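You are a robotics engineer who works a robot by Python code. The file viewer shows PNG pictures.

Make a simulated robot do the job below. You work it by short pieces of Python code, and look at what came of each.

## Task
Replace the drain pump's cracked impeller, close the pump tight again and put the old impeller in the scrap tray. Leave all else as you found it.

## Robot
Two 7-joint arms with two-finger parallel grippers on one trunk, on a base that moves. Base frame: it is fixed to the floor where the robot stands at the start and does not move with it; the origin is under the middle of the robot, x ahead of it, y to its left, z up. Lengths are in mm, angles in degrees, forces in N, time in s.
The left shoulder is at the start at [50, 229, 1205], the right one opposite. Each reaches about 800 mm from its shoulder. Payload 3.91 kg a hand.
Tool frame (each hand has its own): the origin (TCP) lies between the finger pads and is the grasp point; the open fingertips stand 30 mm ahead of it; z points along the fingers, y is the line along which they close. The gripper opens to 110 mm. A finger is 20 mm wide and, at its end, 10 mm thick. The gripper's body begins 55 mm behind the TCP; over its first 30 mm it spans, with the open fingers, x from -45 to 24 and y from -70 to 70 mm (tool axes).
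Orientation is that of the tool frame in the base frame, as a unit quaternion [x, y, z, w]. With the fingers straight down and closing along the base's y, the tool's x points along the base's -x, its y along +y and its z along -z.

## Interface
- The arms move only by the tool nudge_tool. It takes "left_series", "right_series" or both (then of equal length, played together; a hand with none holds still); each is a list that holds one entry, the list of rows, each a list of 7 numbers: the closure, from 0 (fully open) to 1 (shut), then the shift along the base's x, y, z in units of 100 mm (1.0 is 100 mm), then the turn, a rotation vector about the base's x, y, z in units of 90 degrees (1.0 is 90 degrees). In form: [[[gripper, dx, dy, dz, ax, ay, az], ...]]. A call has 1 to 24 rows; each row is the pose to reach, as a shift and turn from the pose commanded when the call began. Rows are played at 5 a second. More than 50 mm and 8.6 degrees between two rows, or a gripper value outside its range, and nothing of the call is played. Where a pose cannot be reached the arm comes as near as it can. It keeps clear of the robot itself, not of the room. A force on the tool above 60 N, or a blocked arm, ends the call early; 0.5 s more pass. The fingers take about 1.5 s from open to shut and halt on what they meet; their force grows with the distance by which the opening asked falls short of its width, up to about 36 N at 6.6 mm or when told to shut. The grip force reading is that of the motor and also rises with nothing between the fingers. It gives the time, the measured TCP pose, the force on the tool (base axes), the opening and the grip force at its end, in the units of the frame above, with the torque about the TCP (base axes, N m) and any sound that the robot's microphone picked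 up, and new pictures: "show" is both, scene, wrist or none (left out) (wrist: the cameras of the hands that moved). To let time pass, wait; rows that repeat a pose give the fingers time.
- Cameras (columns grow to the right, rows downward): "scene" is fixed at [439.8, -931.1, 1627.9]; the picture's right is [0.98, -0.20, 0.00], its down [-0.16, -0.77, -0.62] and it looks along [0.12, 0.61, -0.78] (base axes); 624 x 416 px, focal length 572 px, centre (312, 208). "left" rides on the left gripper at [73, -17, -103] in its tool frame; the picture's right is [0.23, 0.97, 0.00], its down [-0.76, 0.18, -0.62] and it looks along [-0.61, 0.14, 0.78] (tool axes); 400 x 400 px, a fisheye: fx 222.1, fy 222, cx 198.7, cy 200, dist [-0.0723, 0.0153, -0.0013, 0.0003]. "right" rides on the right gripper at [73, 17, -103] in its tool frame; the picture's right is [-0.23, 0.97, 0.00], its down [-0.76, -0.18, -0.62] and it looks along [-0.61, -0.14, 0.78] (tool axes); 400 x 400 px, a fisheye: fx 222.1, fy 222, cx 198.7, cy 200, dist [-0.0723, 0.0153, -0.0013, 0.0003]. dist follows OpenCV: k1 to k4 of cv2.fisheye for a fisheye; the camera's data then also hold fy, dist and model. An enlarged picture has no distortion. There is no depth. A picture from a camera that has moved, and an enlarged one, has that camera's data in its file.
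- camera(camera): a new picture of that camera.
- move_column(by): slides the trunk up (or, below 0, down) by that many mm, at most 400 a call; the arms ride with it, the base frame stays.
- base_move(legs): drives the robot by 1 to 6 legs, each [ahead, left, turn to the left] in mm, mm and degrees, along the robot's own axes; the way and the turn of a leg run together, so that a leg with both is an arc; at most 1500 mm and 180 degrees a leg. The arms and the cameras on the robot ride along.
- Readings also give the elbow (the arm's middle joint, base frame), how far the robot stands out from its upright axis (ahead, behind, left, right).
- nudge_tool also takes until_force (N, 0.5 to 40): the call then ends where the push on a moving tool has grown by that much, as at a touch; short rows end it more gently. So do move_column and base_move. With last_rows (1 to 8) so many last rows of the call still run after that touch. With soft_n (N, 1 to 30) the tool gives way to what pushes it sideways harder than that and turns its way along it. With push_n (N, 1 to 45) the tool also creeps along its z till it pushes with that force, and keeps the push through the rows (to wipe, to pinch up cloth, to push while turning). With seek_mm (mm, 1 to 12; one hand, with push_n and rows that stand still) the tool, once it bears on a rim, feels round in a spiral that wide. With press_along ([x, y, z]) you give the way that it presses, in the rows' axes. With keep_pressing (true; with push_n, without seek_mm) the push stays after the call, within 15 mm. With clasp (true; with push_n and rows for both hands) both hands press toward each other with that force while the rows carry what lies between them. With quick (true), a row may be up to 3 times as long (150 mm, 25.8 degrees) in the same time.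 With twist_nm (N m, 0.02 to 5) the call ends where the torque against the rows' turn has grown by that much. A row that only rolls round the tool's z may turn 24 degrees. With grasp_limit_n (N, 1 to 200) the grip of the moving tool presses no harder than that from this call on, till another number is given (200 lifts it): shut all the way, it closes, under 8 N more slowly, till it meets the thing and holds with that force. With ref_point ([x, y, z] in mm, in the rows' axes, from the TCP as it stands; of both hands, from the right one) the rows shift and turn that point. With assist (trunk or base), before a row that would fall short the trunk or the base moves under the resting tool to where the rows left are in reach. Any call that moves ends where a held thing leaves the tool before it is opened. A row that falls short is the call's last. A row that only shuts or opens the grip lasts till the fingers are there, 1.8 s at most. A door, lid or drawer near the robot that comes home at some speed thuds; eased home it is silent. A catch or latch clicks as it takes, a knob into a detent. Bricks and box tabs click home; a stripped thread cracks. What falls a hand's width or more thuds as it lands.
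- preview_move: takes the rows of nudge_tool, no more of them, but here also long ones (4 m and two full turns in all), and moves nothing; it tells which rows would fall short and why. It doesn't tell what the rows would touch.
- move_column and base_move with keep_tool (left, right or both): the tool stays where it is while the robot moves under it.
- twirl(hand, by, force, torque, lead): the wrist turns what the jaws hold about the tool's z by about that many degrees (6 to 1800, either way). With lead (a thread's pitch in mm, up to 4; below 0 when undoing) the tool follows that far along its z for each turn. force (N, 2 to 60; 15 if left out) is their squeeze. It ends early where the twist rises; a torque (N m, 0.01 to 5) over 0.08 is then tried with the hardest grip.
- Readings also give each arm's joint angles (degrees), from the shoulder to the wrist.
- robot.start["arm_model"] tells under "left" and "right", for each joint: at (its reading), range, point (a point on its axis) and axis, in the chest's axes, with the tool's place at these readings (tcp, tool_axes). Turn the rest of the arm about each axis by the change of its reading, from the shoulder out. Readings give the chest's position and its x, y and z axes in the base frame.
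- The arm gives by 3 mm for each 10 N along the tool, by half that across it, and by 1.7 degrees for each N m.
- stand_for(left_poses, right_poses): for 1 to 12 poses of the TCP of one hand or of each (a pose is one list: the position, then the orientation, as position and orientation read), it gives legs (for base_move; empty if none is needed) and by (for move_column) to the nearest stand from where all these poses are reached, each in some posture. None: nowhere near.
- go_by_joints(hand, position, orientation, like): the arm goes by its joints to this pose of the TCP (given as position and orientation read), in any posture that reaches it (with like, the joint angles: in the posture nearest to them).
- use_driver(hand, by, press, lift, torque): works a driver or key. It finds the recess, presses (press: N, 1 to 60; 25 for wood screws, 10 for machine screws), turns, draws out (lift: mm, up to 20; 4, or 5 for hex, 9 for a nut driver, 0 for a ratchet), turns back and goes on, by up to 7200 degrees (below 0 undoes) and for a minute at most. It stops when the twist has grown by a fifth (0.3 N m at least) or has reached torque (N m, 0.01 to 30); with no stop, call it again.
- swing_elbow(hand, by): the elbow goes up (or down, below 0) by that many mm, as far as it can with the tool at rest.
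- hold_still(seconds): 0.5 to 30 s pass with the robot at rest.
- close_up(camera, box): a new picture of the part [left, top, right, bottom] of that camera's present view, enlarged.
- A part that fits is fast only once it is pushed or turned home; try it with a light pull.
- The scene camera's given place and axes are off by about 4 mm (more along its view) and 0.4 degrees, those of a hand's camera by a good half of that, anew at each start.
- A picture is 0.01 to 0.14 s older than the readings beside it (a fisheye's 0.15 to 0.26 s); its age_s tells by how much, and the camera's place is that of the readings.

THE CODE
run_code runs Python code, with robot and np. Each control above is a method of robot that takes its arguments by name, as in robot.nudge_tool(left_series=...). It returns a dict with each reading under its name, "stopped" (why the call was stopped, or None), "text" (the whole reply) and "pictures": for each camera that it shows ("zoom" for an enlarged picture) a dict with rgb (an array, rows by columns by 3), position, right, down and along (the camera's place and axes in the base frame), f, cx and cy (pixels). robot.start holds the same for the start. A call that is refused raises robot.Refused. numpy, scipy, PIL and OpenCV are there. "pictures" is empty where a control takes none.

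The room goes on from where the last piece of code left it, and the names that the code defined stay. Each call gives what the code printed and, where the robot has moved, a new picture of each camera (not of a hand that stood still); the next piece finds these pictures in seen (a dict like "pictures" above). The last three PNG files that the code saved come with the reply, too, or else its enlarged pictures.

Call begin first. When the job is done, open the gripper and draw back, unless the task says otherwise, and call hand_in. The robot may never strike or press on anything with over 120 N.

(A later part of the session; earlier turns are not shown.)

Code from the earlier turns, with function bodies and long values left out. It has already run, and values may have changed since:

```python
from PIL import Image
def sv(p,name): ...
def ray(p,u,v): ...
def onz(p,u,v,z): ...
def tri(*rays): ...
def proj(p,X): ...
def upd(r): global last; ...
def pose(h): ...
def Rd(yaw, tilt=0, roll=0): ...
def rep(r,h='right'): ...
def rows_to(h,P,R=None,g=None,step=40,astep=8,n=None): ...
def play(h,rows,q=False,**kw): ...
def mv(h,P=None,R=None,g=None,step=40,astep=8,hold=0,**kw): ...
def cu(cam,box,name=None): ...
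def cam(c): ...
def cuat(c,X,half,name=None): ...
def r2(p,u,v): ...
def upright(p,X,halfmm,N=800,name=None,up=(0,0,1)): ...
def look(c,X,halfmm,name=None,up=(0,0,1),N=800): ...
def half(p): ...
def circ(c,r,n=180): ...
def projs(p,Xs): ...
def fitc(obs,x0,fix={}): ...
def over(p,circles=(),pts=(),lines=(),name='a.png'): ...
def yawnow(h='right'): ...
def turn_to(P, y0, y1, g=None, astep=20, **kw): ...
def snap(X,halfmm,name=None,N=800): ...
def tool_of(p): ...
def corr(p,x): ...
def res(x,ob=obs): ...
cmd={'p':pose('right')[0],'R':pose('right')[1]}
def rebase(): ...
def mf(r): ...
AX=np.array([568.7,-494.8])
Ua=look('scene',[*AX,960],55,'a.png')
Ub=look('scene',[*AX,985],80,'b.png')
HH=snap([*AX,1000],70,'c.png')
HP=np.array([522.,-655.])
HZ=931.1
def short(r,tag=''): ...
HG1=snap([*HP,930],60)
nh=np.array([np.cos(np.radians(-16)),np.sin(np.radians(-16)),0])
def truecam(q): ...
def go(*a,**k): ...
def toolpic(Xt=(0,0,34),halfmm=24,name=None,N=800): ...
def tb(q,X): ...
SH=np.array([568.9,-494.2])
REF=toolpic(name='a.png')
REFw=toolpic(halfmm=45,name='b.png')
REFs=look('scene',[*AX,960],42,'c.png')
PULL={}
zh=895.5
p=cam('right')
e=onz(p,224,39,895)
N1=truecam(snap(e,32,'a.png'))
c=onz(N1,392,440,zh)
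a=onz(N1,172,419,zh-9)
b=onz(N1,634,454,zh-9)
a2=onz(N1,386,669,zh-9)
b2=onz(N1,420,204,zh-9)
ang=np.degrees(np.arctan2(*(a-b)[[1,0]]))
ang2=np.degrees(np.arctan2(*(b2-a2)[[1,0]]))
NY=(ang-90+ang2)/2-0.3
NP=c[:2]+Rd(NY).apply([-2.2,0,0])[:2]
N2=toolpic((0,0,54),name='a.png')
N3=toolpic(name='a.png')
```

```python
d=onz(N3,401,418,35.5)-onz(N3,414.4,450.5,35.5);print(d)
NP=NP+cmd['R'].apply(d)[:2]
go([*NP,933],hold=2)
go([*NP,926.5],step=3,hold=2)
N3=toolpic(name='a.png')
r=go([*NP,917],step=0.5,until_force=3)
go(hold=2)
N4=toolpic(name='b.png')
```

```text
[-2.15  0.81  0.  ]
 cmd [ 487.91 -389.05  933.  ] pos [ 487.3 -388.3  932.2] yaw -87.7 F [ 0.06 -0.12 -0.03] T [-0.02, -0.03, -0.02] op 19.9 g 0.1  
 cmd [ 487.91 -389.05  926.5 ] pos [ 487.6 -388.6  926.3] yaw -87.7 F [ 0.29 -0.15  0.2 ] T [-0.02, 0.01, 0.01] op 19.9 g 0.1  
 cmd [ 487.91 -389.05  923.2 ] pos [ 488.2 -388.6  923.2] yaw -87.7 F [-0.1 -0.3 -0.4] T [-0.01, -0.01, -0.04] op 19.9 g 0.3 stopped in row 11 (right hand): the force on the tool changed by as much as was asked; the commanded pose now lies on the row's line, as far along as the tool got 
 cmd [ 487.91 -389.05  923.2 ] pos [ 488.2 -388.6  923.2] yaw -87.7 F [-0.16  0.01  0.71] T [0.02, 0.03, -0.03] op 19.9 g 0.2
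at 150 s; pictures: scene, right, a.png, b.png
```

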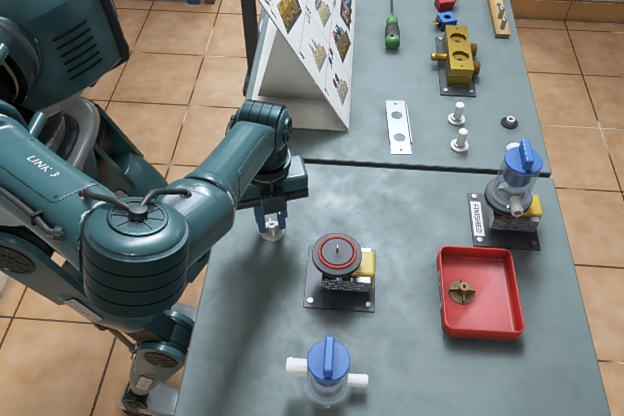

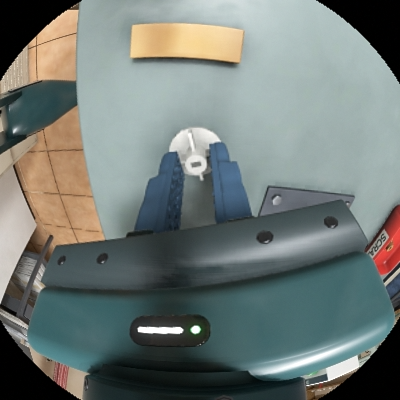

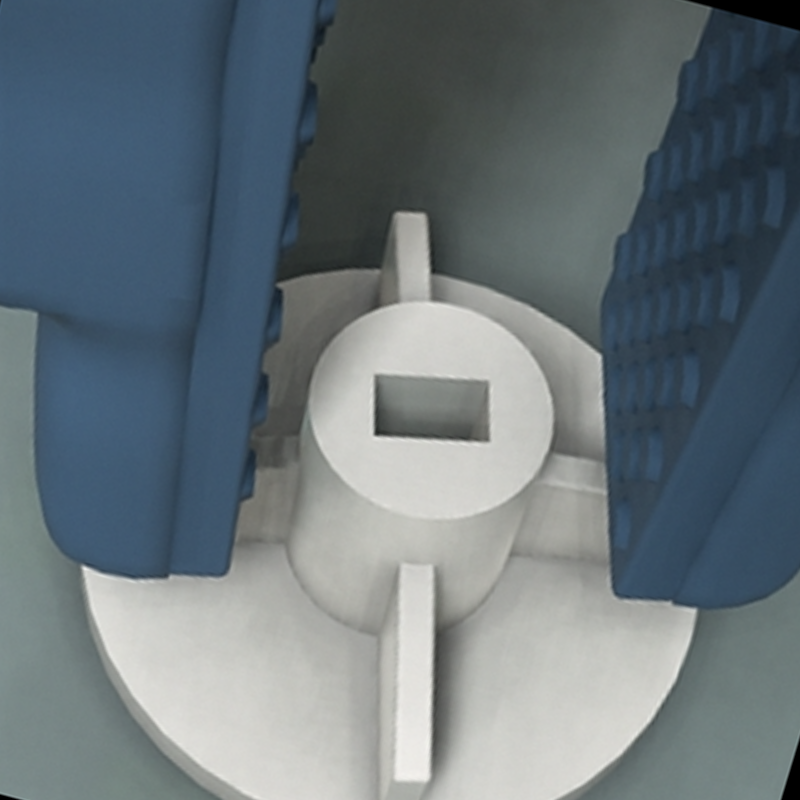

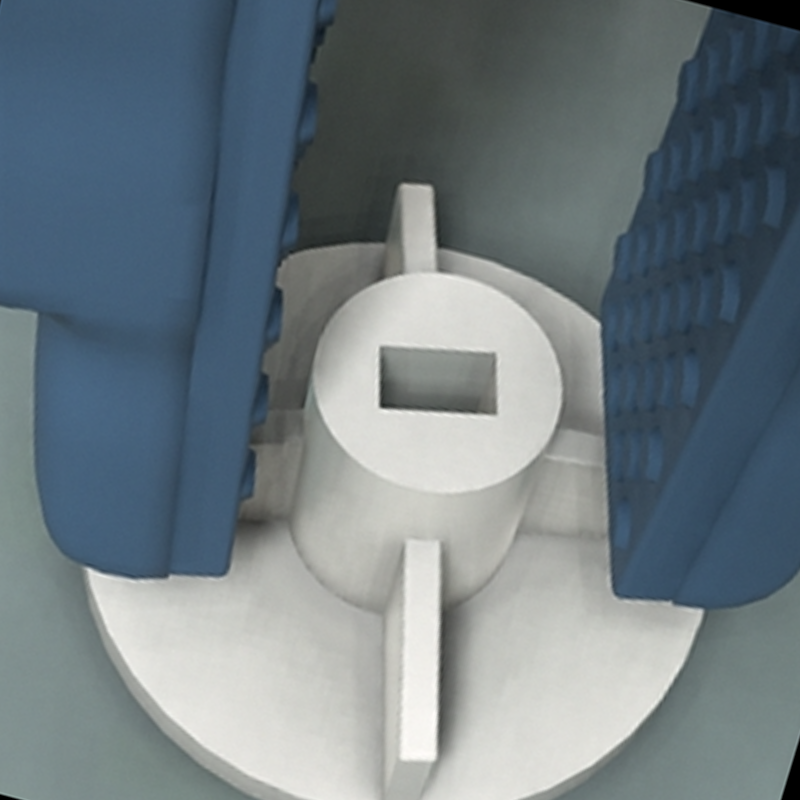

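```python
go([*NP,924.0],hold=1)
go(g=1.0,hold=3,grasp_limit_n=12)
go(g=1.0,hold=3,grasp_limit_n=200)
go([*NP,960],step=8,hold=2)
N5=toolpic(name='a.png')
def gam(im,g=.5): return (255*(im/255.)**g).astype(np.uint8)
Image.fromarray((0.5*gam(REF['rgb'])+0.5*N5['rgb']).astype(np.uint8)).save('b.png')
Image.fromarray(gam(REF['rgb'])).save('c.png')
```

```text
cmd [ 487.91 -389.05  924.  ] pos [ 487.2 -389.   923.8] yaw -87.7 F [ 0.6 -0.3  0.6] T [-0.03, 0.02, 0.01] op 19.9 g 0.0  
 cmd [ 487.91 -389.05  924.  ] pos [ 487.1 -389.   923.9] yaw -87.7 F [ 0.04  0.11 -0.05] T [0.04, 0.0, 0.0] op 12.8 g 10.5  
 cmd [ 487.91 -389.05  924.  ] pos [ 487.1 -389.   923.9] yaw -87.7 F [ 0.   -0.02 -0.2 ] T [-0.01, 0.02, -0.01] op 12.2 g 34.2  
 cmd [ 487.91 -389.05  960.  ] pos [ 488.3 -388.6  958.5] yaw -87.7 F [ 0.42  0.14 -0.18] T [-0.01, 0.01, -0.02] op 12.2 g 34.4
at 154 s; pictures: scene, right, a.png, b.png, c.png
```

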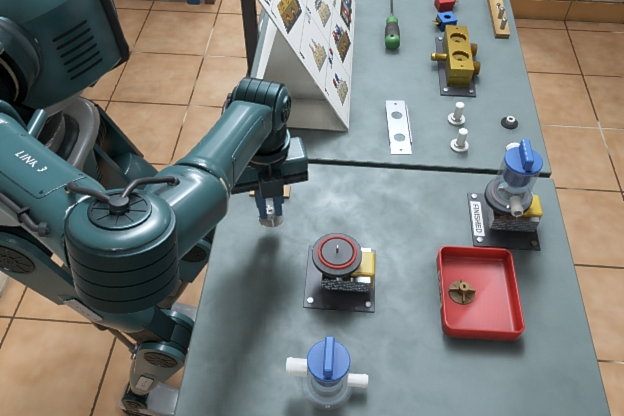

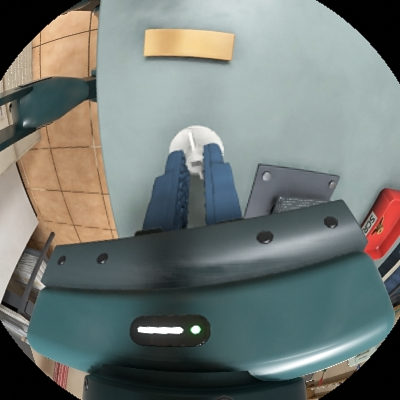

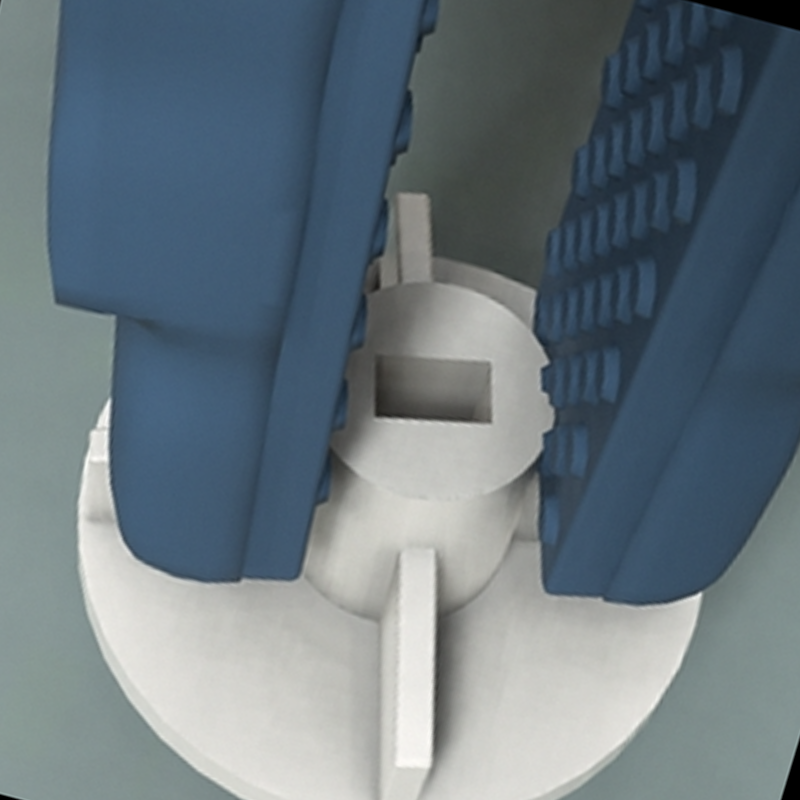

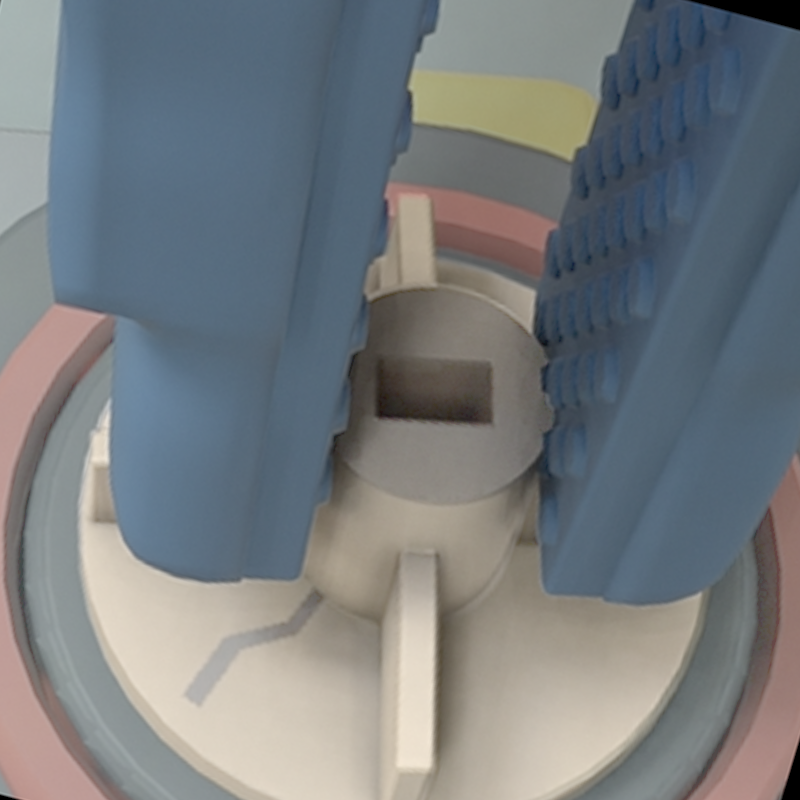

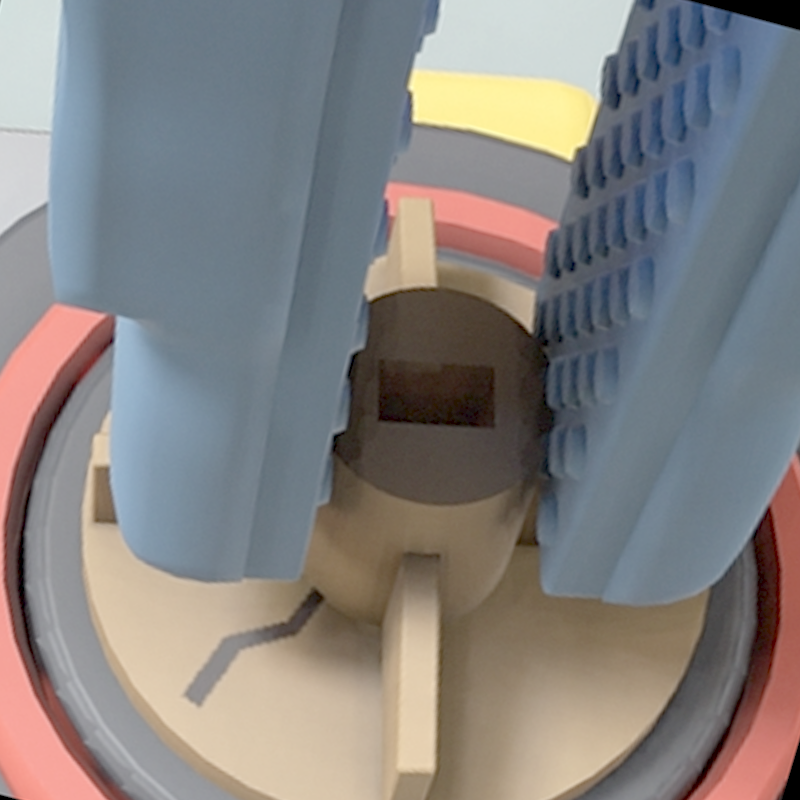

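```python
go([*NP,1045],step=20)
go([*SH,1045],Rd(-16),step=20,astep=7)
go([*SH,1016],Rd(-16),step=6,hold=2)
def cmpv(z):
    a=toolpic(halfmm=45);b=look('scene',[*AX,960],42)
    Image.fromarray((0.5*PULL[z][0]['rgb']+0.5*a['rgb']).astype(np.uint8)).save('a.png')
    Image.fromarray((0.5*PULL[z][1]['rgb']+0.5*b['rgb']).astype(np.uint8)).save('b.png')
    def red(im):
        im=im.astype(float);m=((im[...,0]>1.7*im[...,1])&(im[...,0]>70));m[:380]=0;return m
    def ext(m):
        ys,xs=np.nonzero(m);return np.percentile(xs,[.3,99.7]),np.percentile(ys,99.7)
    print('ring old',ext(red(PULL[z][0]['rgb'])),'new',ext(red(a['rgb'])))
    return a,b
a,b=cmpv(1016)
```

```text
cmd [ 487.91 -389.05 1045.  ] pos [ 488.  -389.3 1045.4] yaw -87.7 F [ 1.1 -0.2 -0.3] T [-0.02, -0.01, 0.02] op 12.4 g 33.8  
 cmd [ 568.9 -494.2 1045. ] pos [ 568.  -492.1 1044.3] yaw -15.9 F [-0.1  0.3 -0.3] T [0.01, -0.01, -0.01] op 12.4 g 34.2  
 cmd [ 568.9 -494.2 1016. ] pos [ 567.6 -494.5 1015.8] yaw -16.0 F [-0.31 -0.03 -0.28] T [0.0, 0.0, 0.03] op 12.4 g 33.7  
ring old (array([162., 587.]), np.float64(761.0)) new (array([162., 588.]), np.float64(757.0))
at 160 s; pictures: scene, right, a.png, b.png
```

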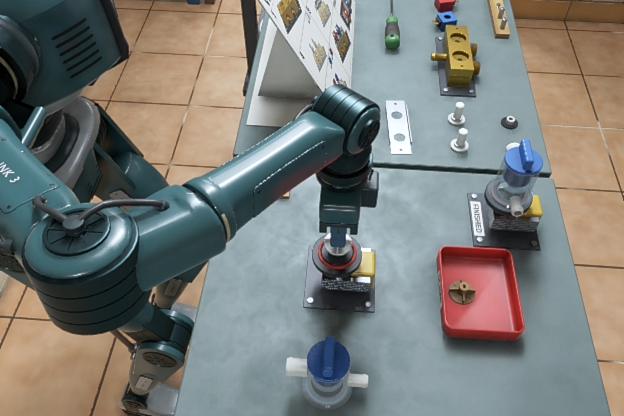

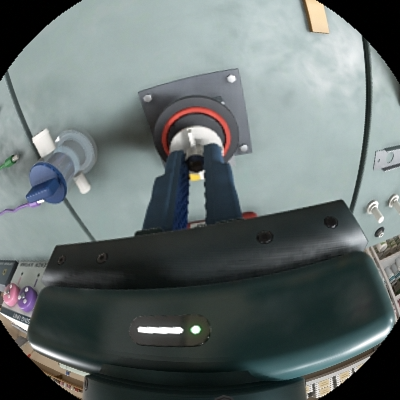

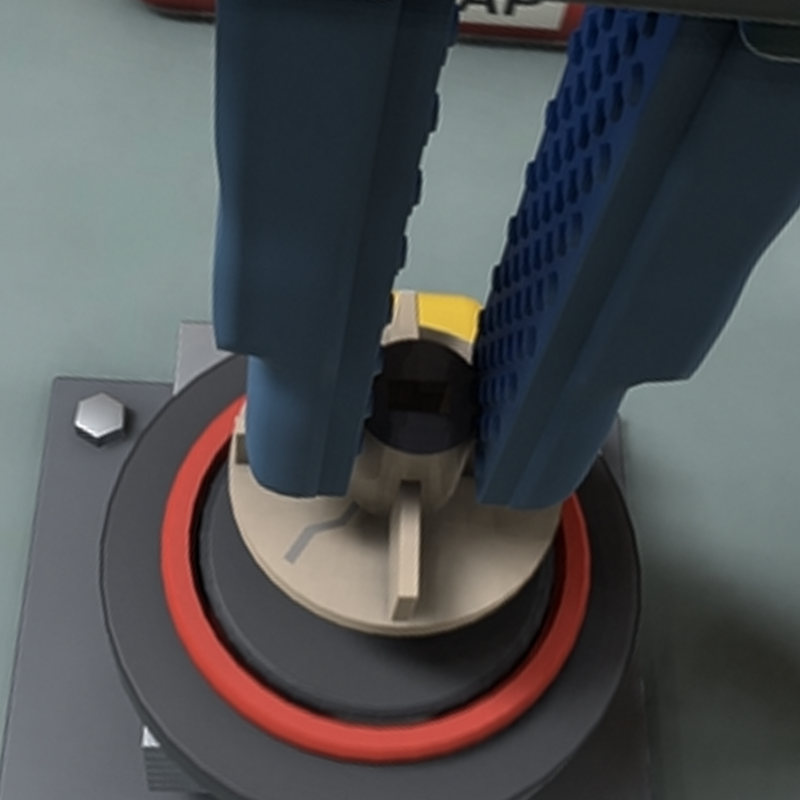

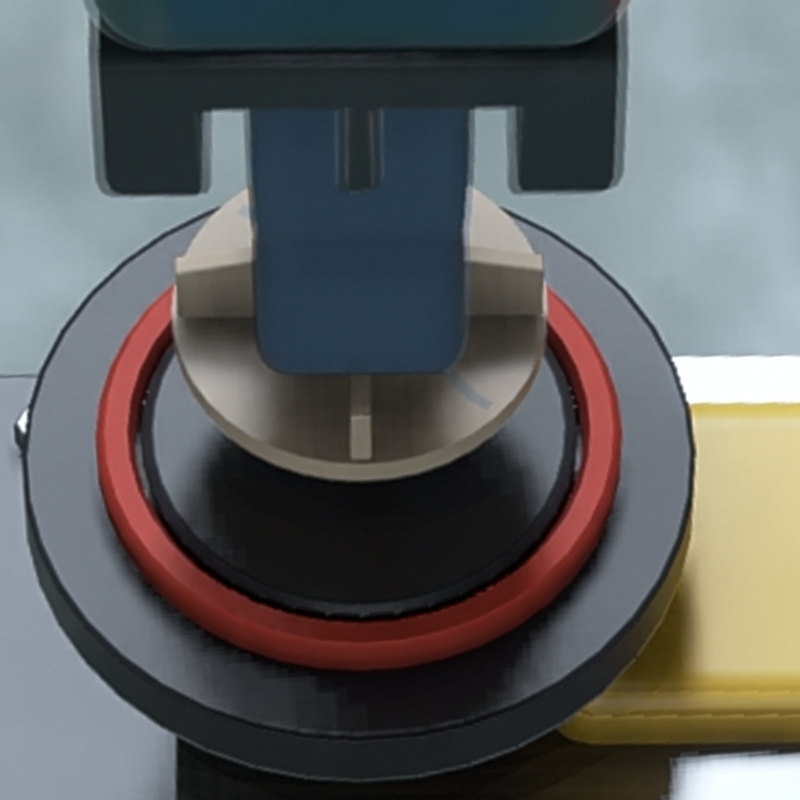

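```python
r=go([*SH,1002],step=1,until_force=4,hold=2)
if not r['stopped']:
    a,b=cmpv(1002)
    r=go([*SH,993],step=0.6,until_force=4)
go(hold=2)
a=toolpic(halfmm=45);b=look('scene',[*AX,960],42)
Image.fromarray((0.5*REFw['rgb']+0.5*a['rgb']).astype(np.uint8)).save('a.png')
Image.fromarray((0.5*REFs['rgb']+0.5*b['rgb']).astype(np.uint8)).save('b.png')
```

```text
cmd [ 568.9 -494.2 1002. ] pos [ 568.1 -494.1 1001.5] yaw -16.0 F [-0.13 -0.12  0.  ] T [0.02, 0.01, 0.03] op 12.4 g 34.3  
ring old (array([160., 615.]), np.float64(727.0)) new (array([157., 613.]), np.float64(726.0))
 cmd [ 568.9 -494.2  996.6] pos [ 568.2 -493.7  996.6] yaw -16.0 F [ 0.1 -1.1  1.2] T [-0.05, 0.02, -0.02] op 12.4 g 34.8 stopped in row 12 (right hand): the force on the tool changed by as much as was asked; the commanded pose now lies on the row's line, as far along as the tool got 
 cmd [ 568.9 -494.2  996.6] pos [ 568.2 -493.7  996.6] yaw -16.0 F [ 0.07 -0.62  0.17] T [-0.01, 0.01, -0.02] op 12.4 g 34.0
at 167 s; pictures: scene, right, a.png, b.png
```

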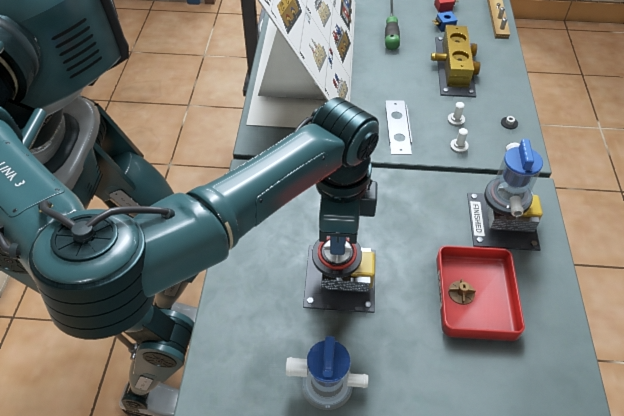

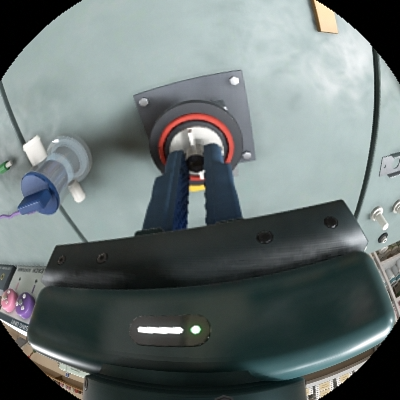

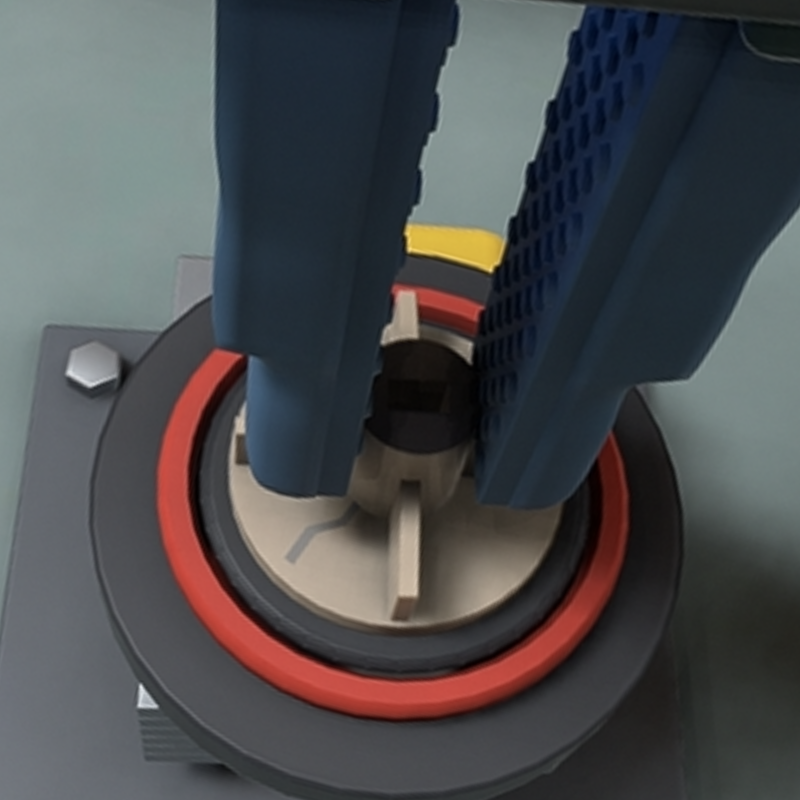

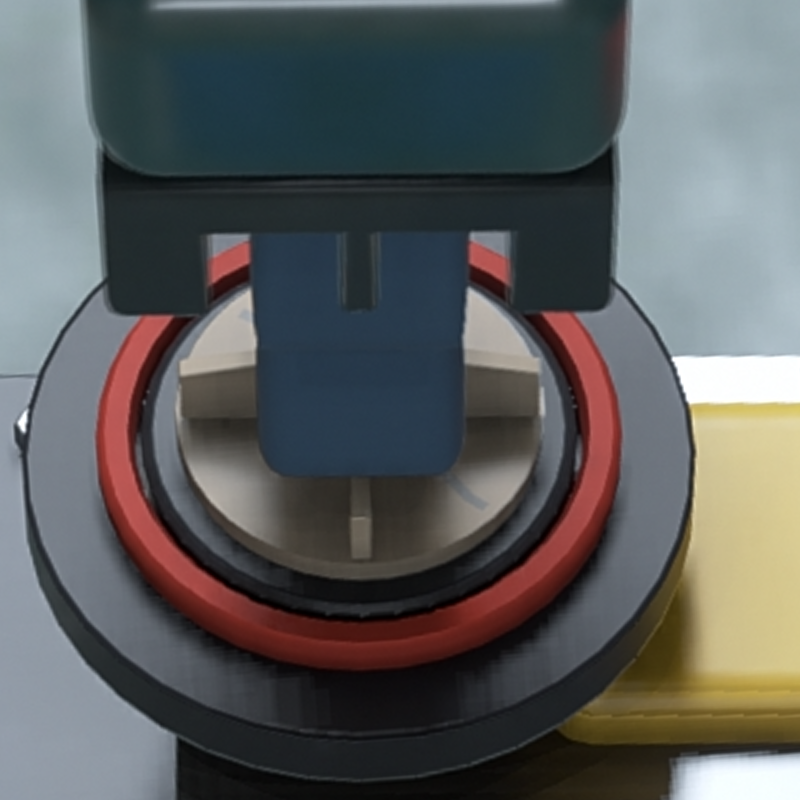

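```python
for z in(995,993.5): go([*SH,z],step=1,hold=2)
go([*SH,996],step=1,hold=2)
go(g=0.7,hold=2)
go([*SH,1040],step=8,hold=2)
J1=snap([*AX,962],32,'a.png')
go(np.array([*AX,1020])-nh*45,Rd(-16,15),hold=0)
go(np.array([*AX,985])-nh*80,Rd(-16,40),hold=2)
J3=look('right',[*AX,960],32,'b.png')
Js=look('scene',[*AX,960],42,'c.png')
```

```text
cmd [ 568.9 -494.2  995. ] pos [ 568.3 -493.6  996.6] yaw -16.0 F [-0.56 -0.14  3.85] T [-0.03, 0.05, 0.0] op 12.4 g 34.0  
 cmd [ 568.9 -494.2  993.5] pos [ 568.4 -493.8  996.6] yaw -16.0 F [-1.11 -0.92  5.87] T [-0.02, 0.03, 0.01] op 12.3 g 33.9  
 cmd [ 568.9 -494.2  996. ] pos [ 568.5 -493.8  996.6] yaw -16.0 F [0.14 0.1  1.95] T [-0.07, 0.01, -0.03] op 12.3 g 34.2  
 cmd [ 568.9 -494.2  996. ] pos [ 569.6 -494.3  995.6] yaw -16.0 F [-0.04  0.06  0.33] T [-0.02, 0.01, 0.01] op 33.4 g 0.2  
 cmd [ 568.9 -494.2 1040. ] pos [ 569.6 -495.2 1039.7] yaw -16.0 F [-0.21 -0.07  0.67] T [-0.01, 0.02, 0.01] op 33.4 g 0.0  
 cmd [ 525.44 -482.4  1020.  ] pos [ 525.7 -482.  1019.8] yaw -16.2 F [0.5 0.3 0.1] T [0.0, 0.01, 0.0] op 33.4 g 0.0  
 cmd [ 491.8  -472.75  985.  ] pos [ 491.8 -473.4  984.5] yaw -16.2 F [-0.18 -0.48  0.49] T [-0.03, -0.01, 0.0] op 33.4 g 0.1
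at 175 s; pictures: scene, right, a.png, b.png, c.png
```

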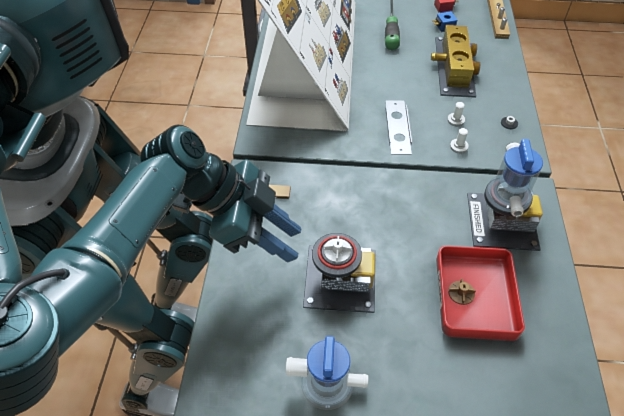

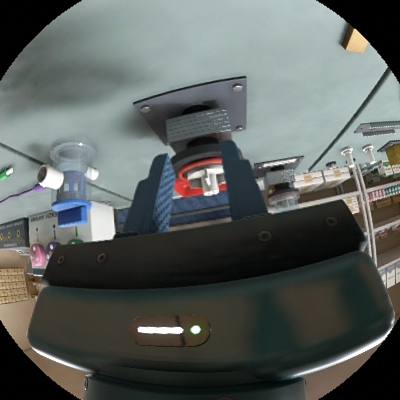

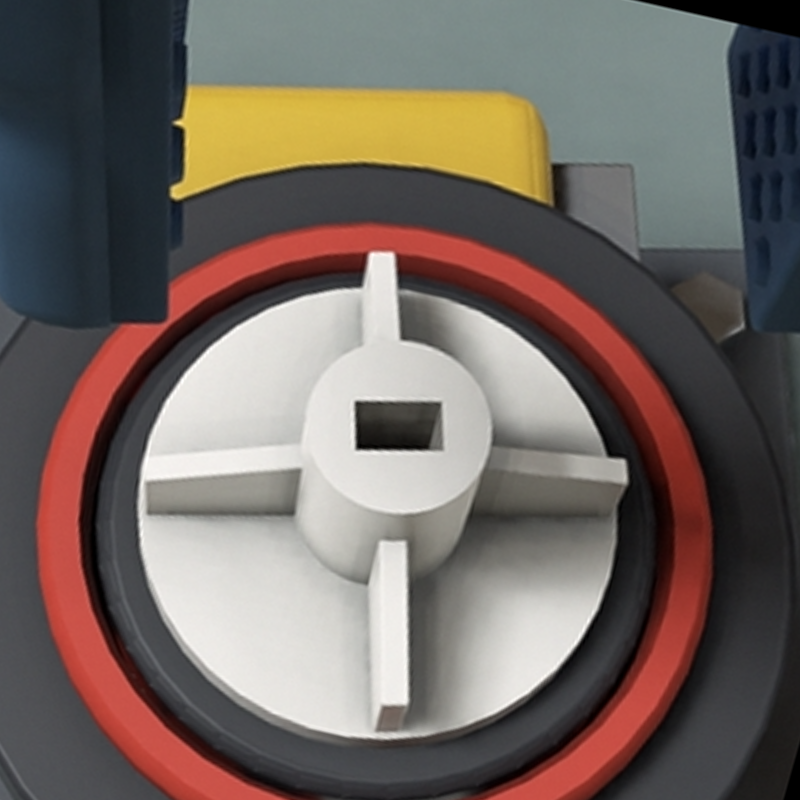

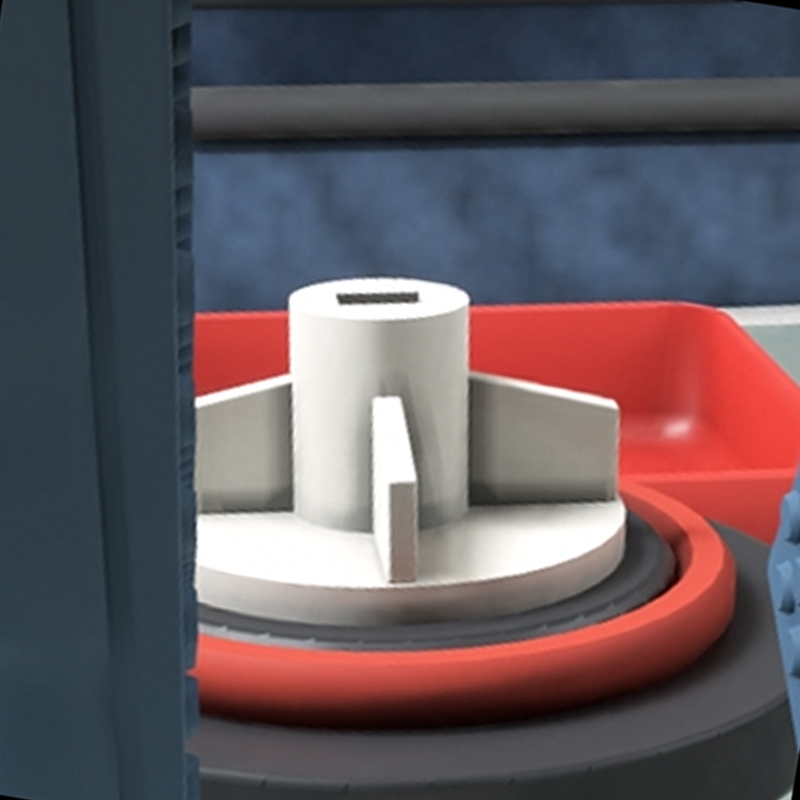

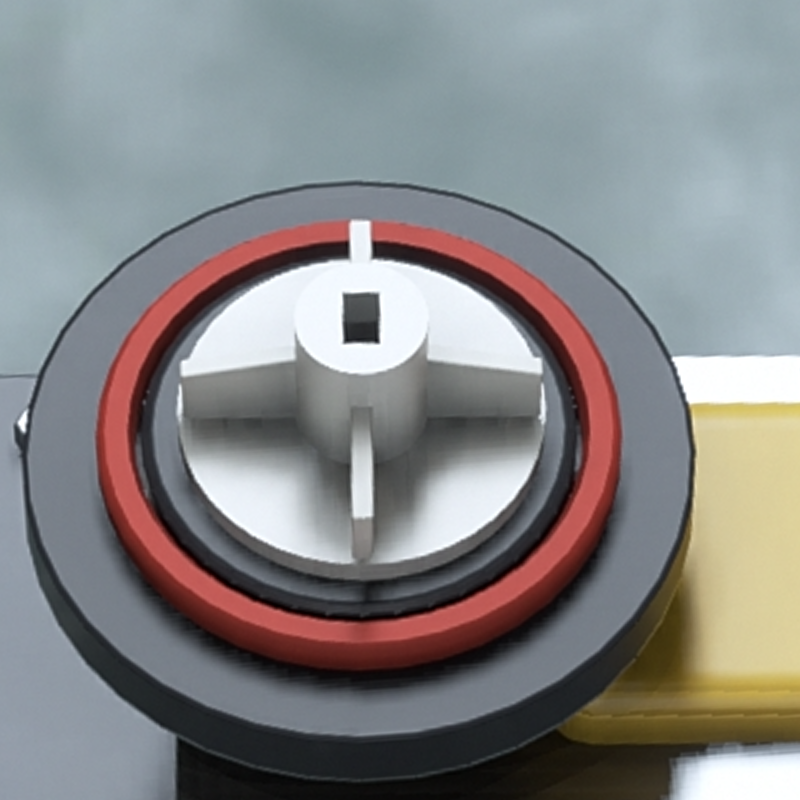

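```python
go(np.array([*AX,1050])-nh*70,Rd(-16,15),g=0.2)
go([*HP,1060],Rd(-16),step=30)
go([*HP,1040],Rd(-16),hold=2)
HV2=snap([*HP,930],60,'a.png')
go([*HP,1010],Rd(-16),step=10,hold=2)
snap([*HP,930],60,'b.png');
```

```text
cmd [ 501.41 -475.51 1050.  ] pos [ 502.3 -475.6 1051. ] yaw -16.0 F [-0.1 -0.1 -0.1] T [-0.01, 0.01, 0.01] op 88.0 g 0.1  
 cmd [ 522. -655. 1060.] pos [ 521.1 -654.5 1060.8] yaw -15.9 F [0.4 0.2 0.7] T [-0.01, 0.0, -0.02] op 88.0 g 0.0  
 cmd [ 522. -655. 1040.] pos [ 521.5 -654.3 1041.8] yaw -15.7 F [ 0.6   0.1  -0.39] T [0.0, 0.03, -0.02] op 88.0 g 0.0  
 cmd [ 522. -655. 1010.] pos [ 521.9 -655.1 1011.1] yaw -15.7 F [-0.14 -0.09 -0.36] T [0.0, 0.03, -0.01] op 88.0 g 0.1
at 180 s; pictures: scene, right, a.png, b.png
```

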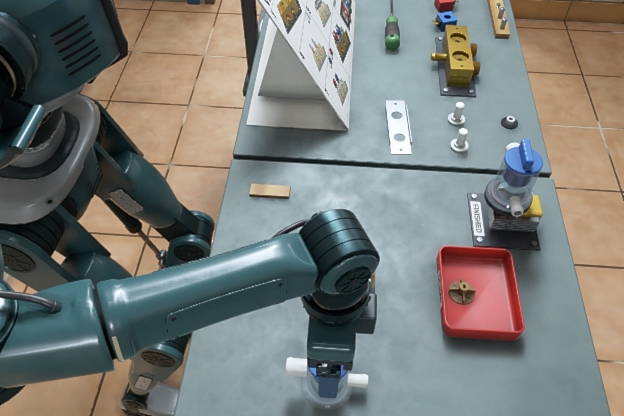

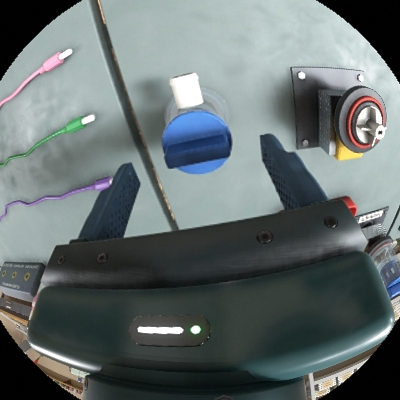

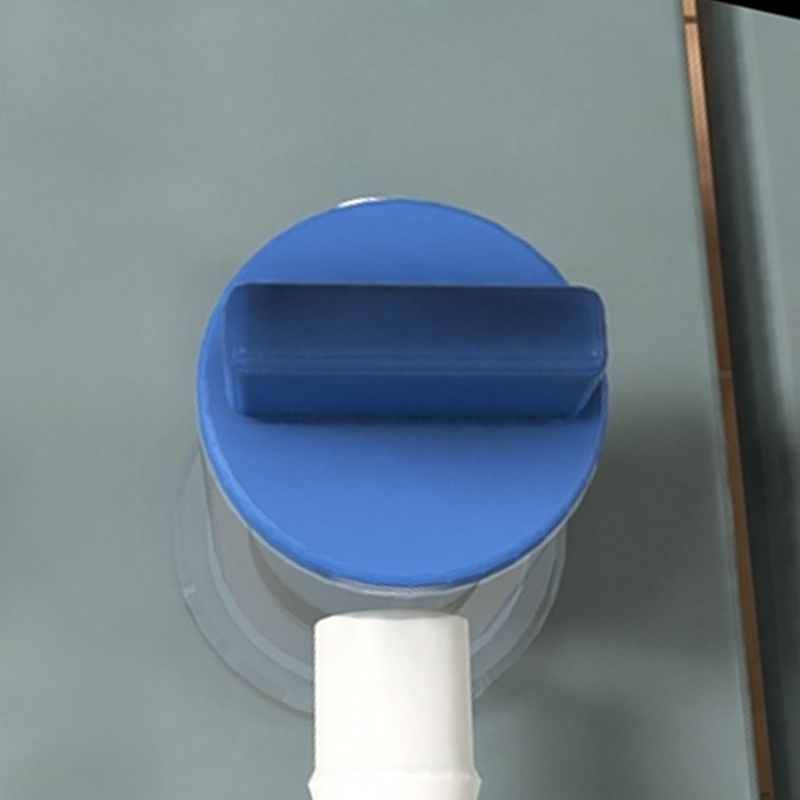

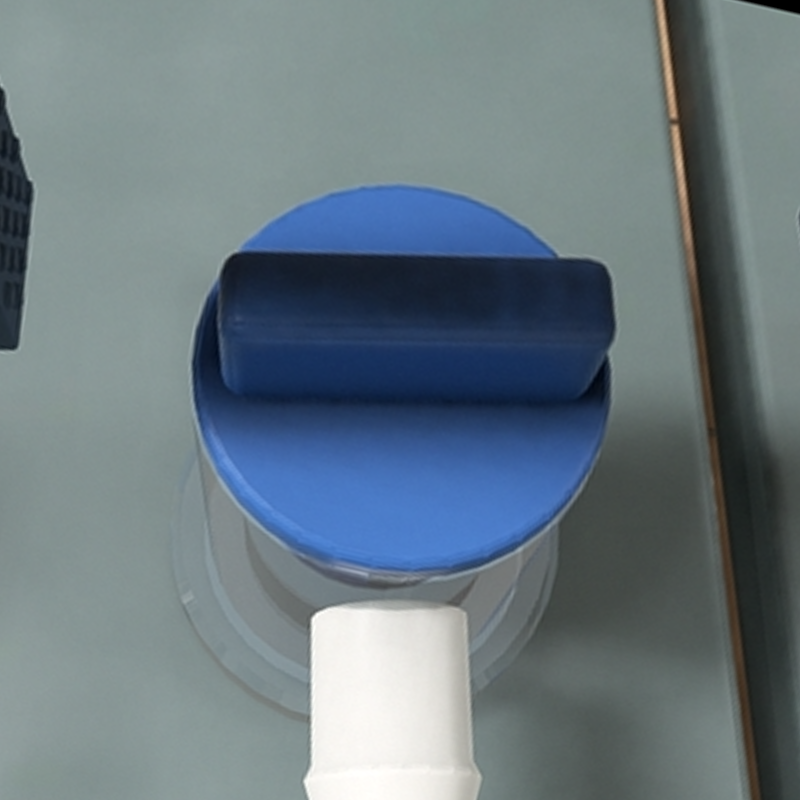

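```python
r=go([*HP,HZ],Rd(-16),step=8,until_force=4,hold=2)
q=snap([*HP,930],60,'a.png');sv(HG1,'b.png')
```

```text
cmd [ 522.  -655.   931.1] pos [ 522.  -654.1  931.2] yaw -15.7 F [-0.1  -0.43 -0.27] T [0.02, 0.0, -0.02] op 88.0 g 0.1
at 183 s; pictures: scene, right, a.png, b.png
```

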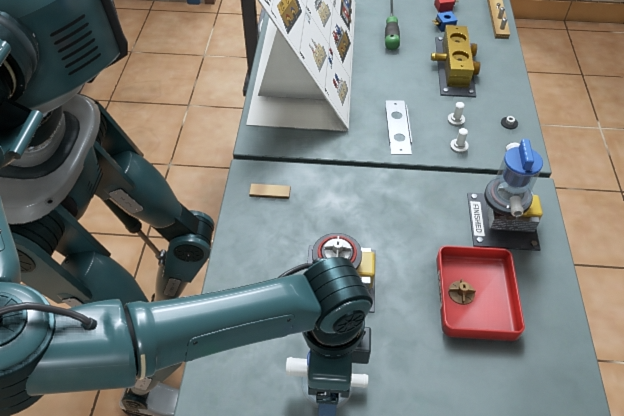

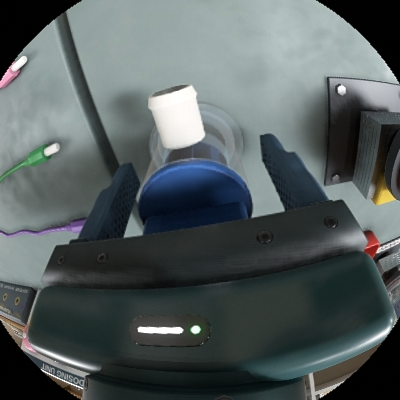

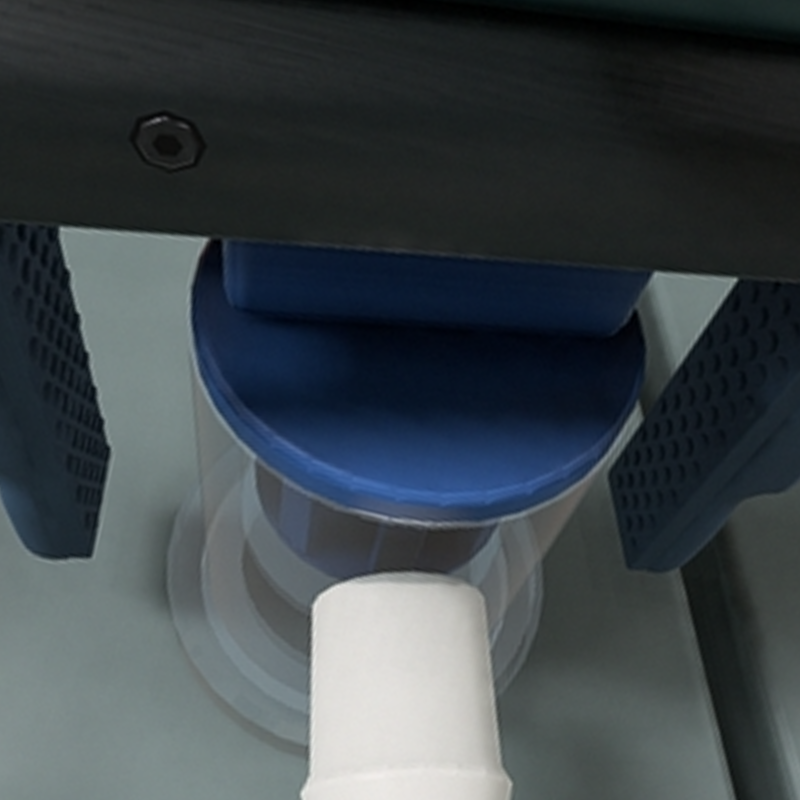

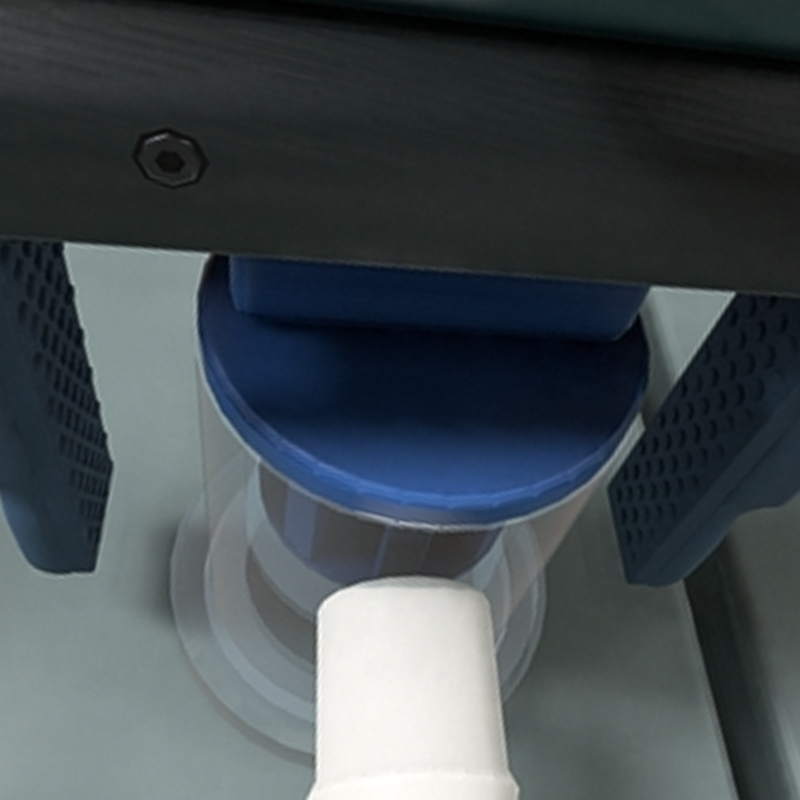

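```python
go(g=1.0,hold=3,grasp_limit_n=12)
go(g=1.0,hold=3,grasp_limit_n=200)
go([*HP,945],step=4)
go([*HP,1065],step=25)
go([*SH,1065],step=25,hold=3)
b=look('scene',[568.7,-494.8,985],80)
Image.fromarray((0.5*Ub['rgb']+0.5*b['rgb']).astype(np.uint8)).save('a.png')
q=snap([568.7,-494.8,1000],70,'b.png')
Image.fromarray((0.5*HH['rgb']+0.5*q['rgb']).astype(np.uint8)).save('c.png')
```

```text
cmd [ 522.  -655.   931.1] pos [ 522. -654.  931.] yaw -15.7 F [-0.1   0.    0.07] T [0.0, 0.03, -0.05] op 54.6 g 10.1  
 cmd [ 522.  -655.   931.1] pos [ 522. -654.  931.] yaw -15.7 F [-0.34 -0.11 -0.14] T [0.02, 0.01, 0.01] op 54.6 g 34.7  
 cmd [ 522. -655.  945.] pos [ 522.6 -655.8  946.9] yaw -15.7 F [ 0.   0.2 -0.4] T [0.02, 0.02, -0.05] op 54.6 g 35.4  
 cmd [ 522. -655. 1065.] pos [ 521.5 -655.6 1065.1] yaw -15.7 F [ 0.1  0.  -0.3] T [-0.03, 0.03, 0.02] op 54.6 g 34.9  
 cmd [ 568.9 -494.2 1065. ] pos [ 568.6 -494.3 1064.5] yaw -15.7 F [ 0.21 -0.02 -1.22] T [-0.01, 0.03, -0.02] op 54.6 g 35.2
at 193 s; pictures: scene, right, a.png, b.png, c.png
```

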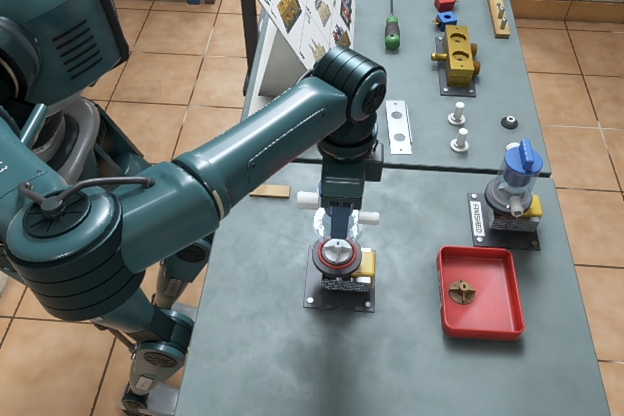

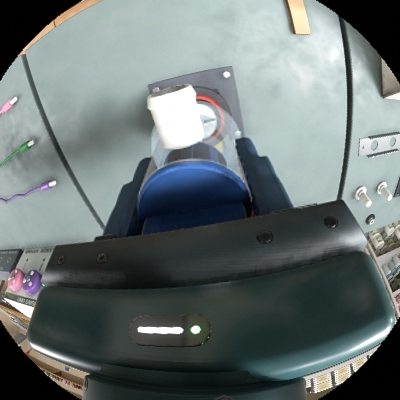

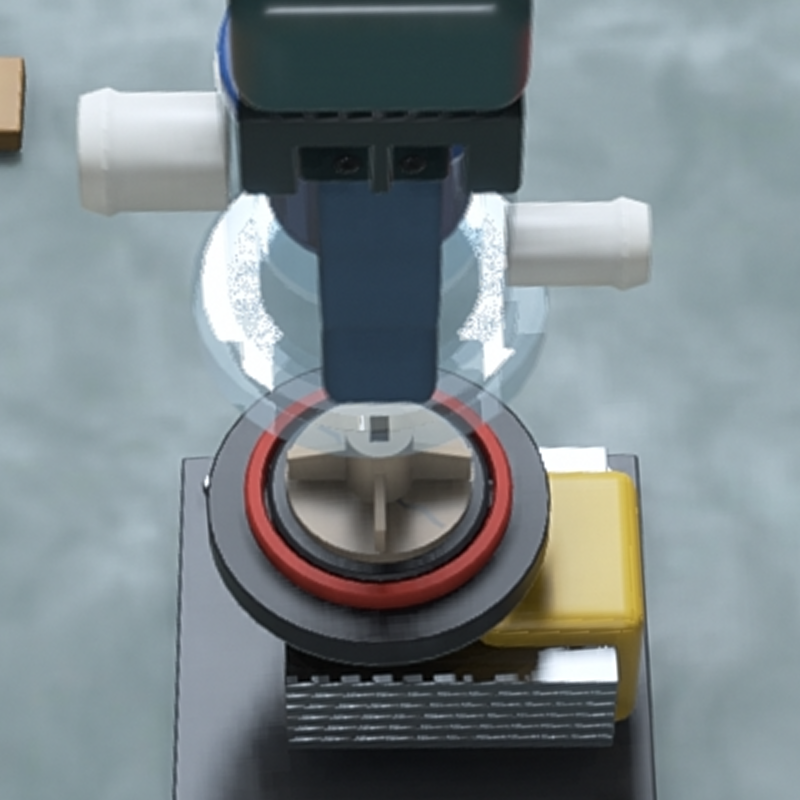

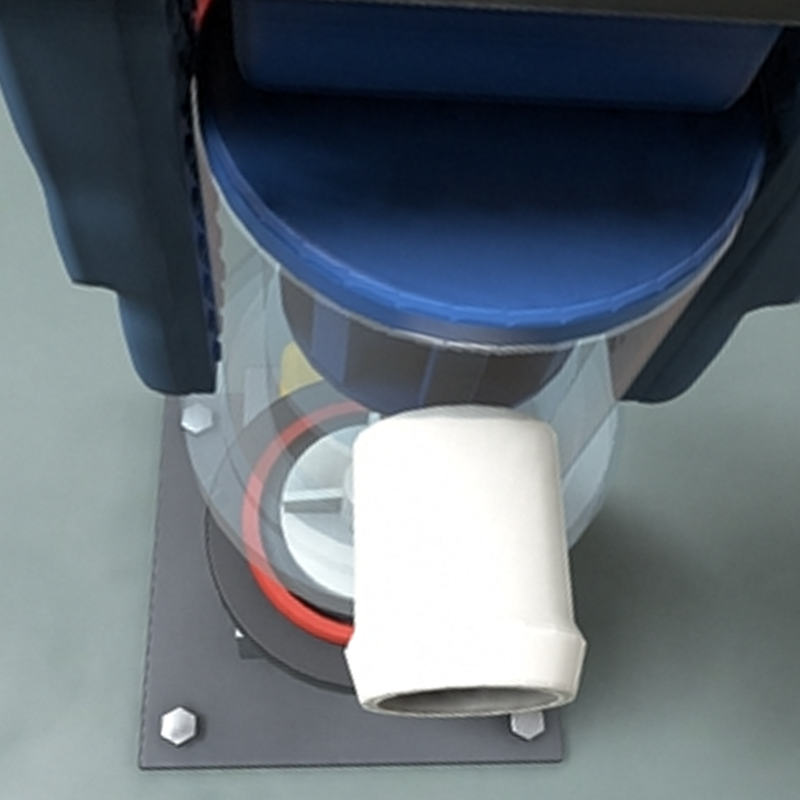

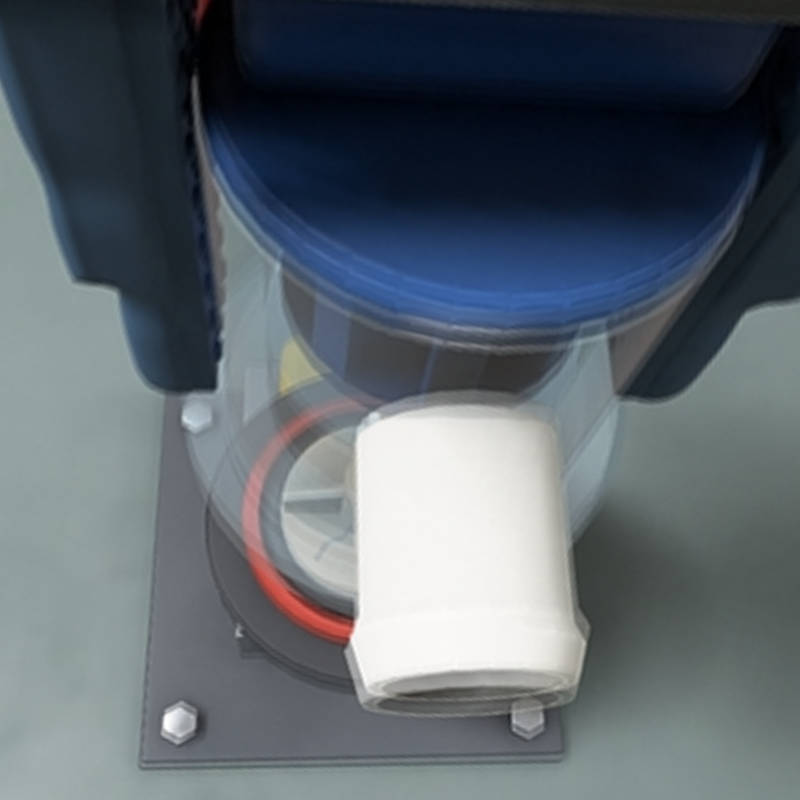

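```python
HC=np.array([569.7,-494.6])
go([*HC,1035],step=8,hold=1)
r=go([*HC,1012],step=2,until_force=3,hold=2)
b=look('scene',[568.7,-494.8,960],55)
Image.fromarray((0.5*Ua['rgb']+0.5*b['rgb']).astype(np.uint8)).save('a.png')
if not r['stopped']:
    r=go([*HC,998],step=0.7,until_force=4)
    go(hold=2)
b=look('scene',[568.7,-494.8,960],55,'b.png')
```

```text
cmd [ 569.7 -494.6 1035. ] pos [ 569.1 -493.8 1034.8] yaw -15.7 F [-0.4  0.5 -0.9] T [0.01, 0.01, 0.01] op 54.6 g 34.9  
 cmd [ 569.7 -494.6 1012. ] pos [ 570.9 -495.4 1012.2] yaw -15.7 F [-0.24  0.2  -1.01] T [0.01, 0.0, 0.01] op 54.6 g 34.7  
 cmd [ 569.7 -494.6 1003.1] pos [ 570.9 -494.2 1003.1] yaw -15.7 F [ 0.2 -0.1 -0.1] T [0.01, 0.01, -0.03] op 54.6 g 35.1 stopped in row 17 (right hand): the force on the tool changed by as much as was asked; the commanded pose now lies on the row's line, as far along as the tool got 
 cmd [ 569.7 -494.6 1003.1] pos [ 570.9 -494.2 1003.1] yaw -15.7 F [ 2.03 -0.92 -0.17] T [0.02, 0.01, 0.04] op 54.6 g 34.9
at 201 s; pictures: scene, right, a.png, b.png
```

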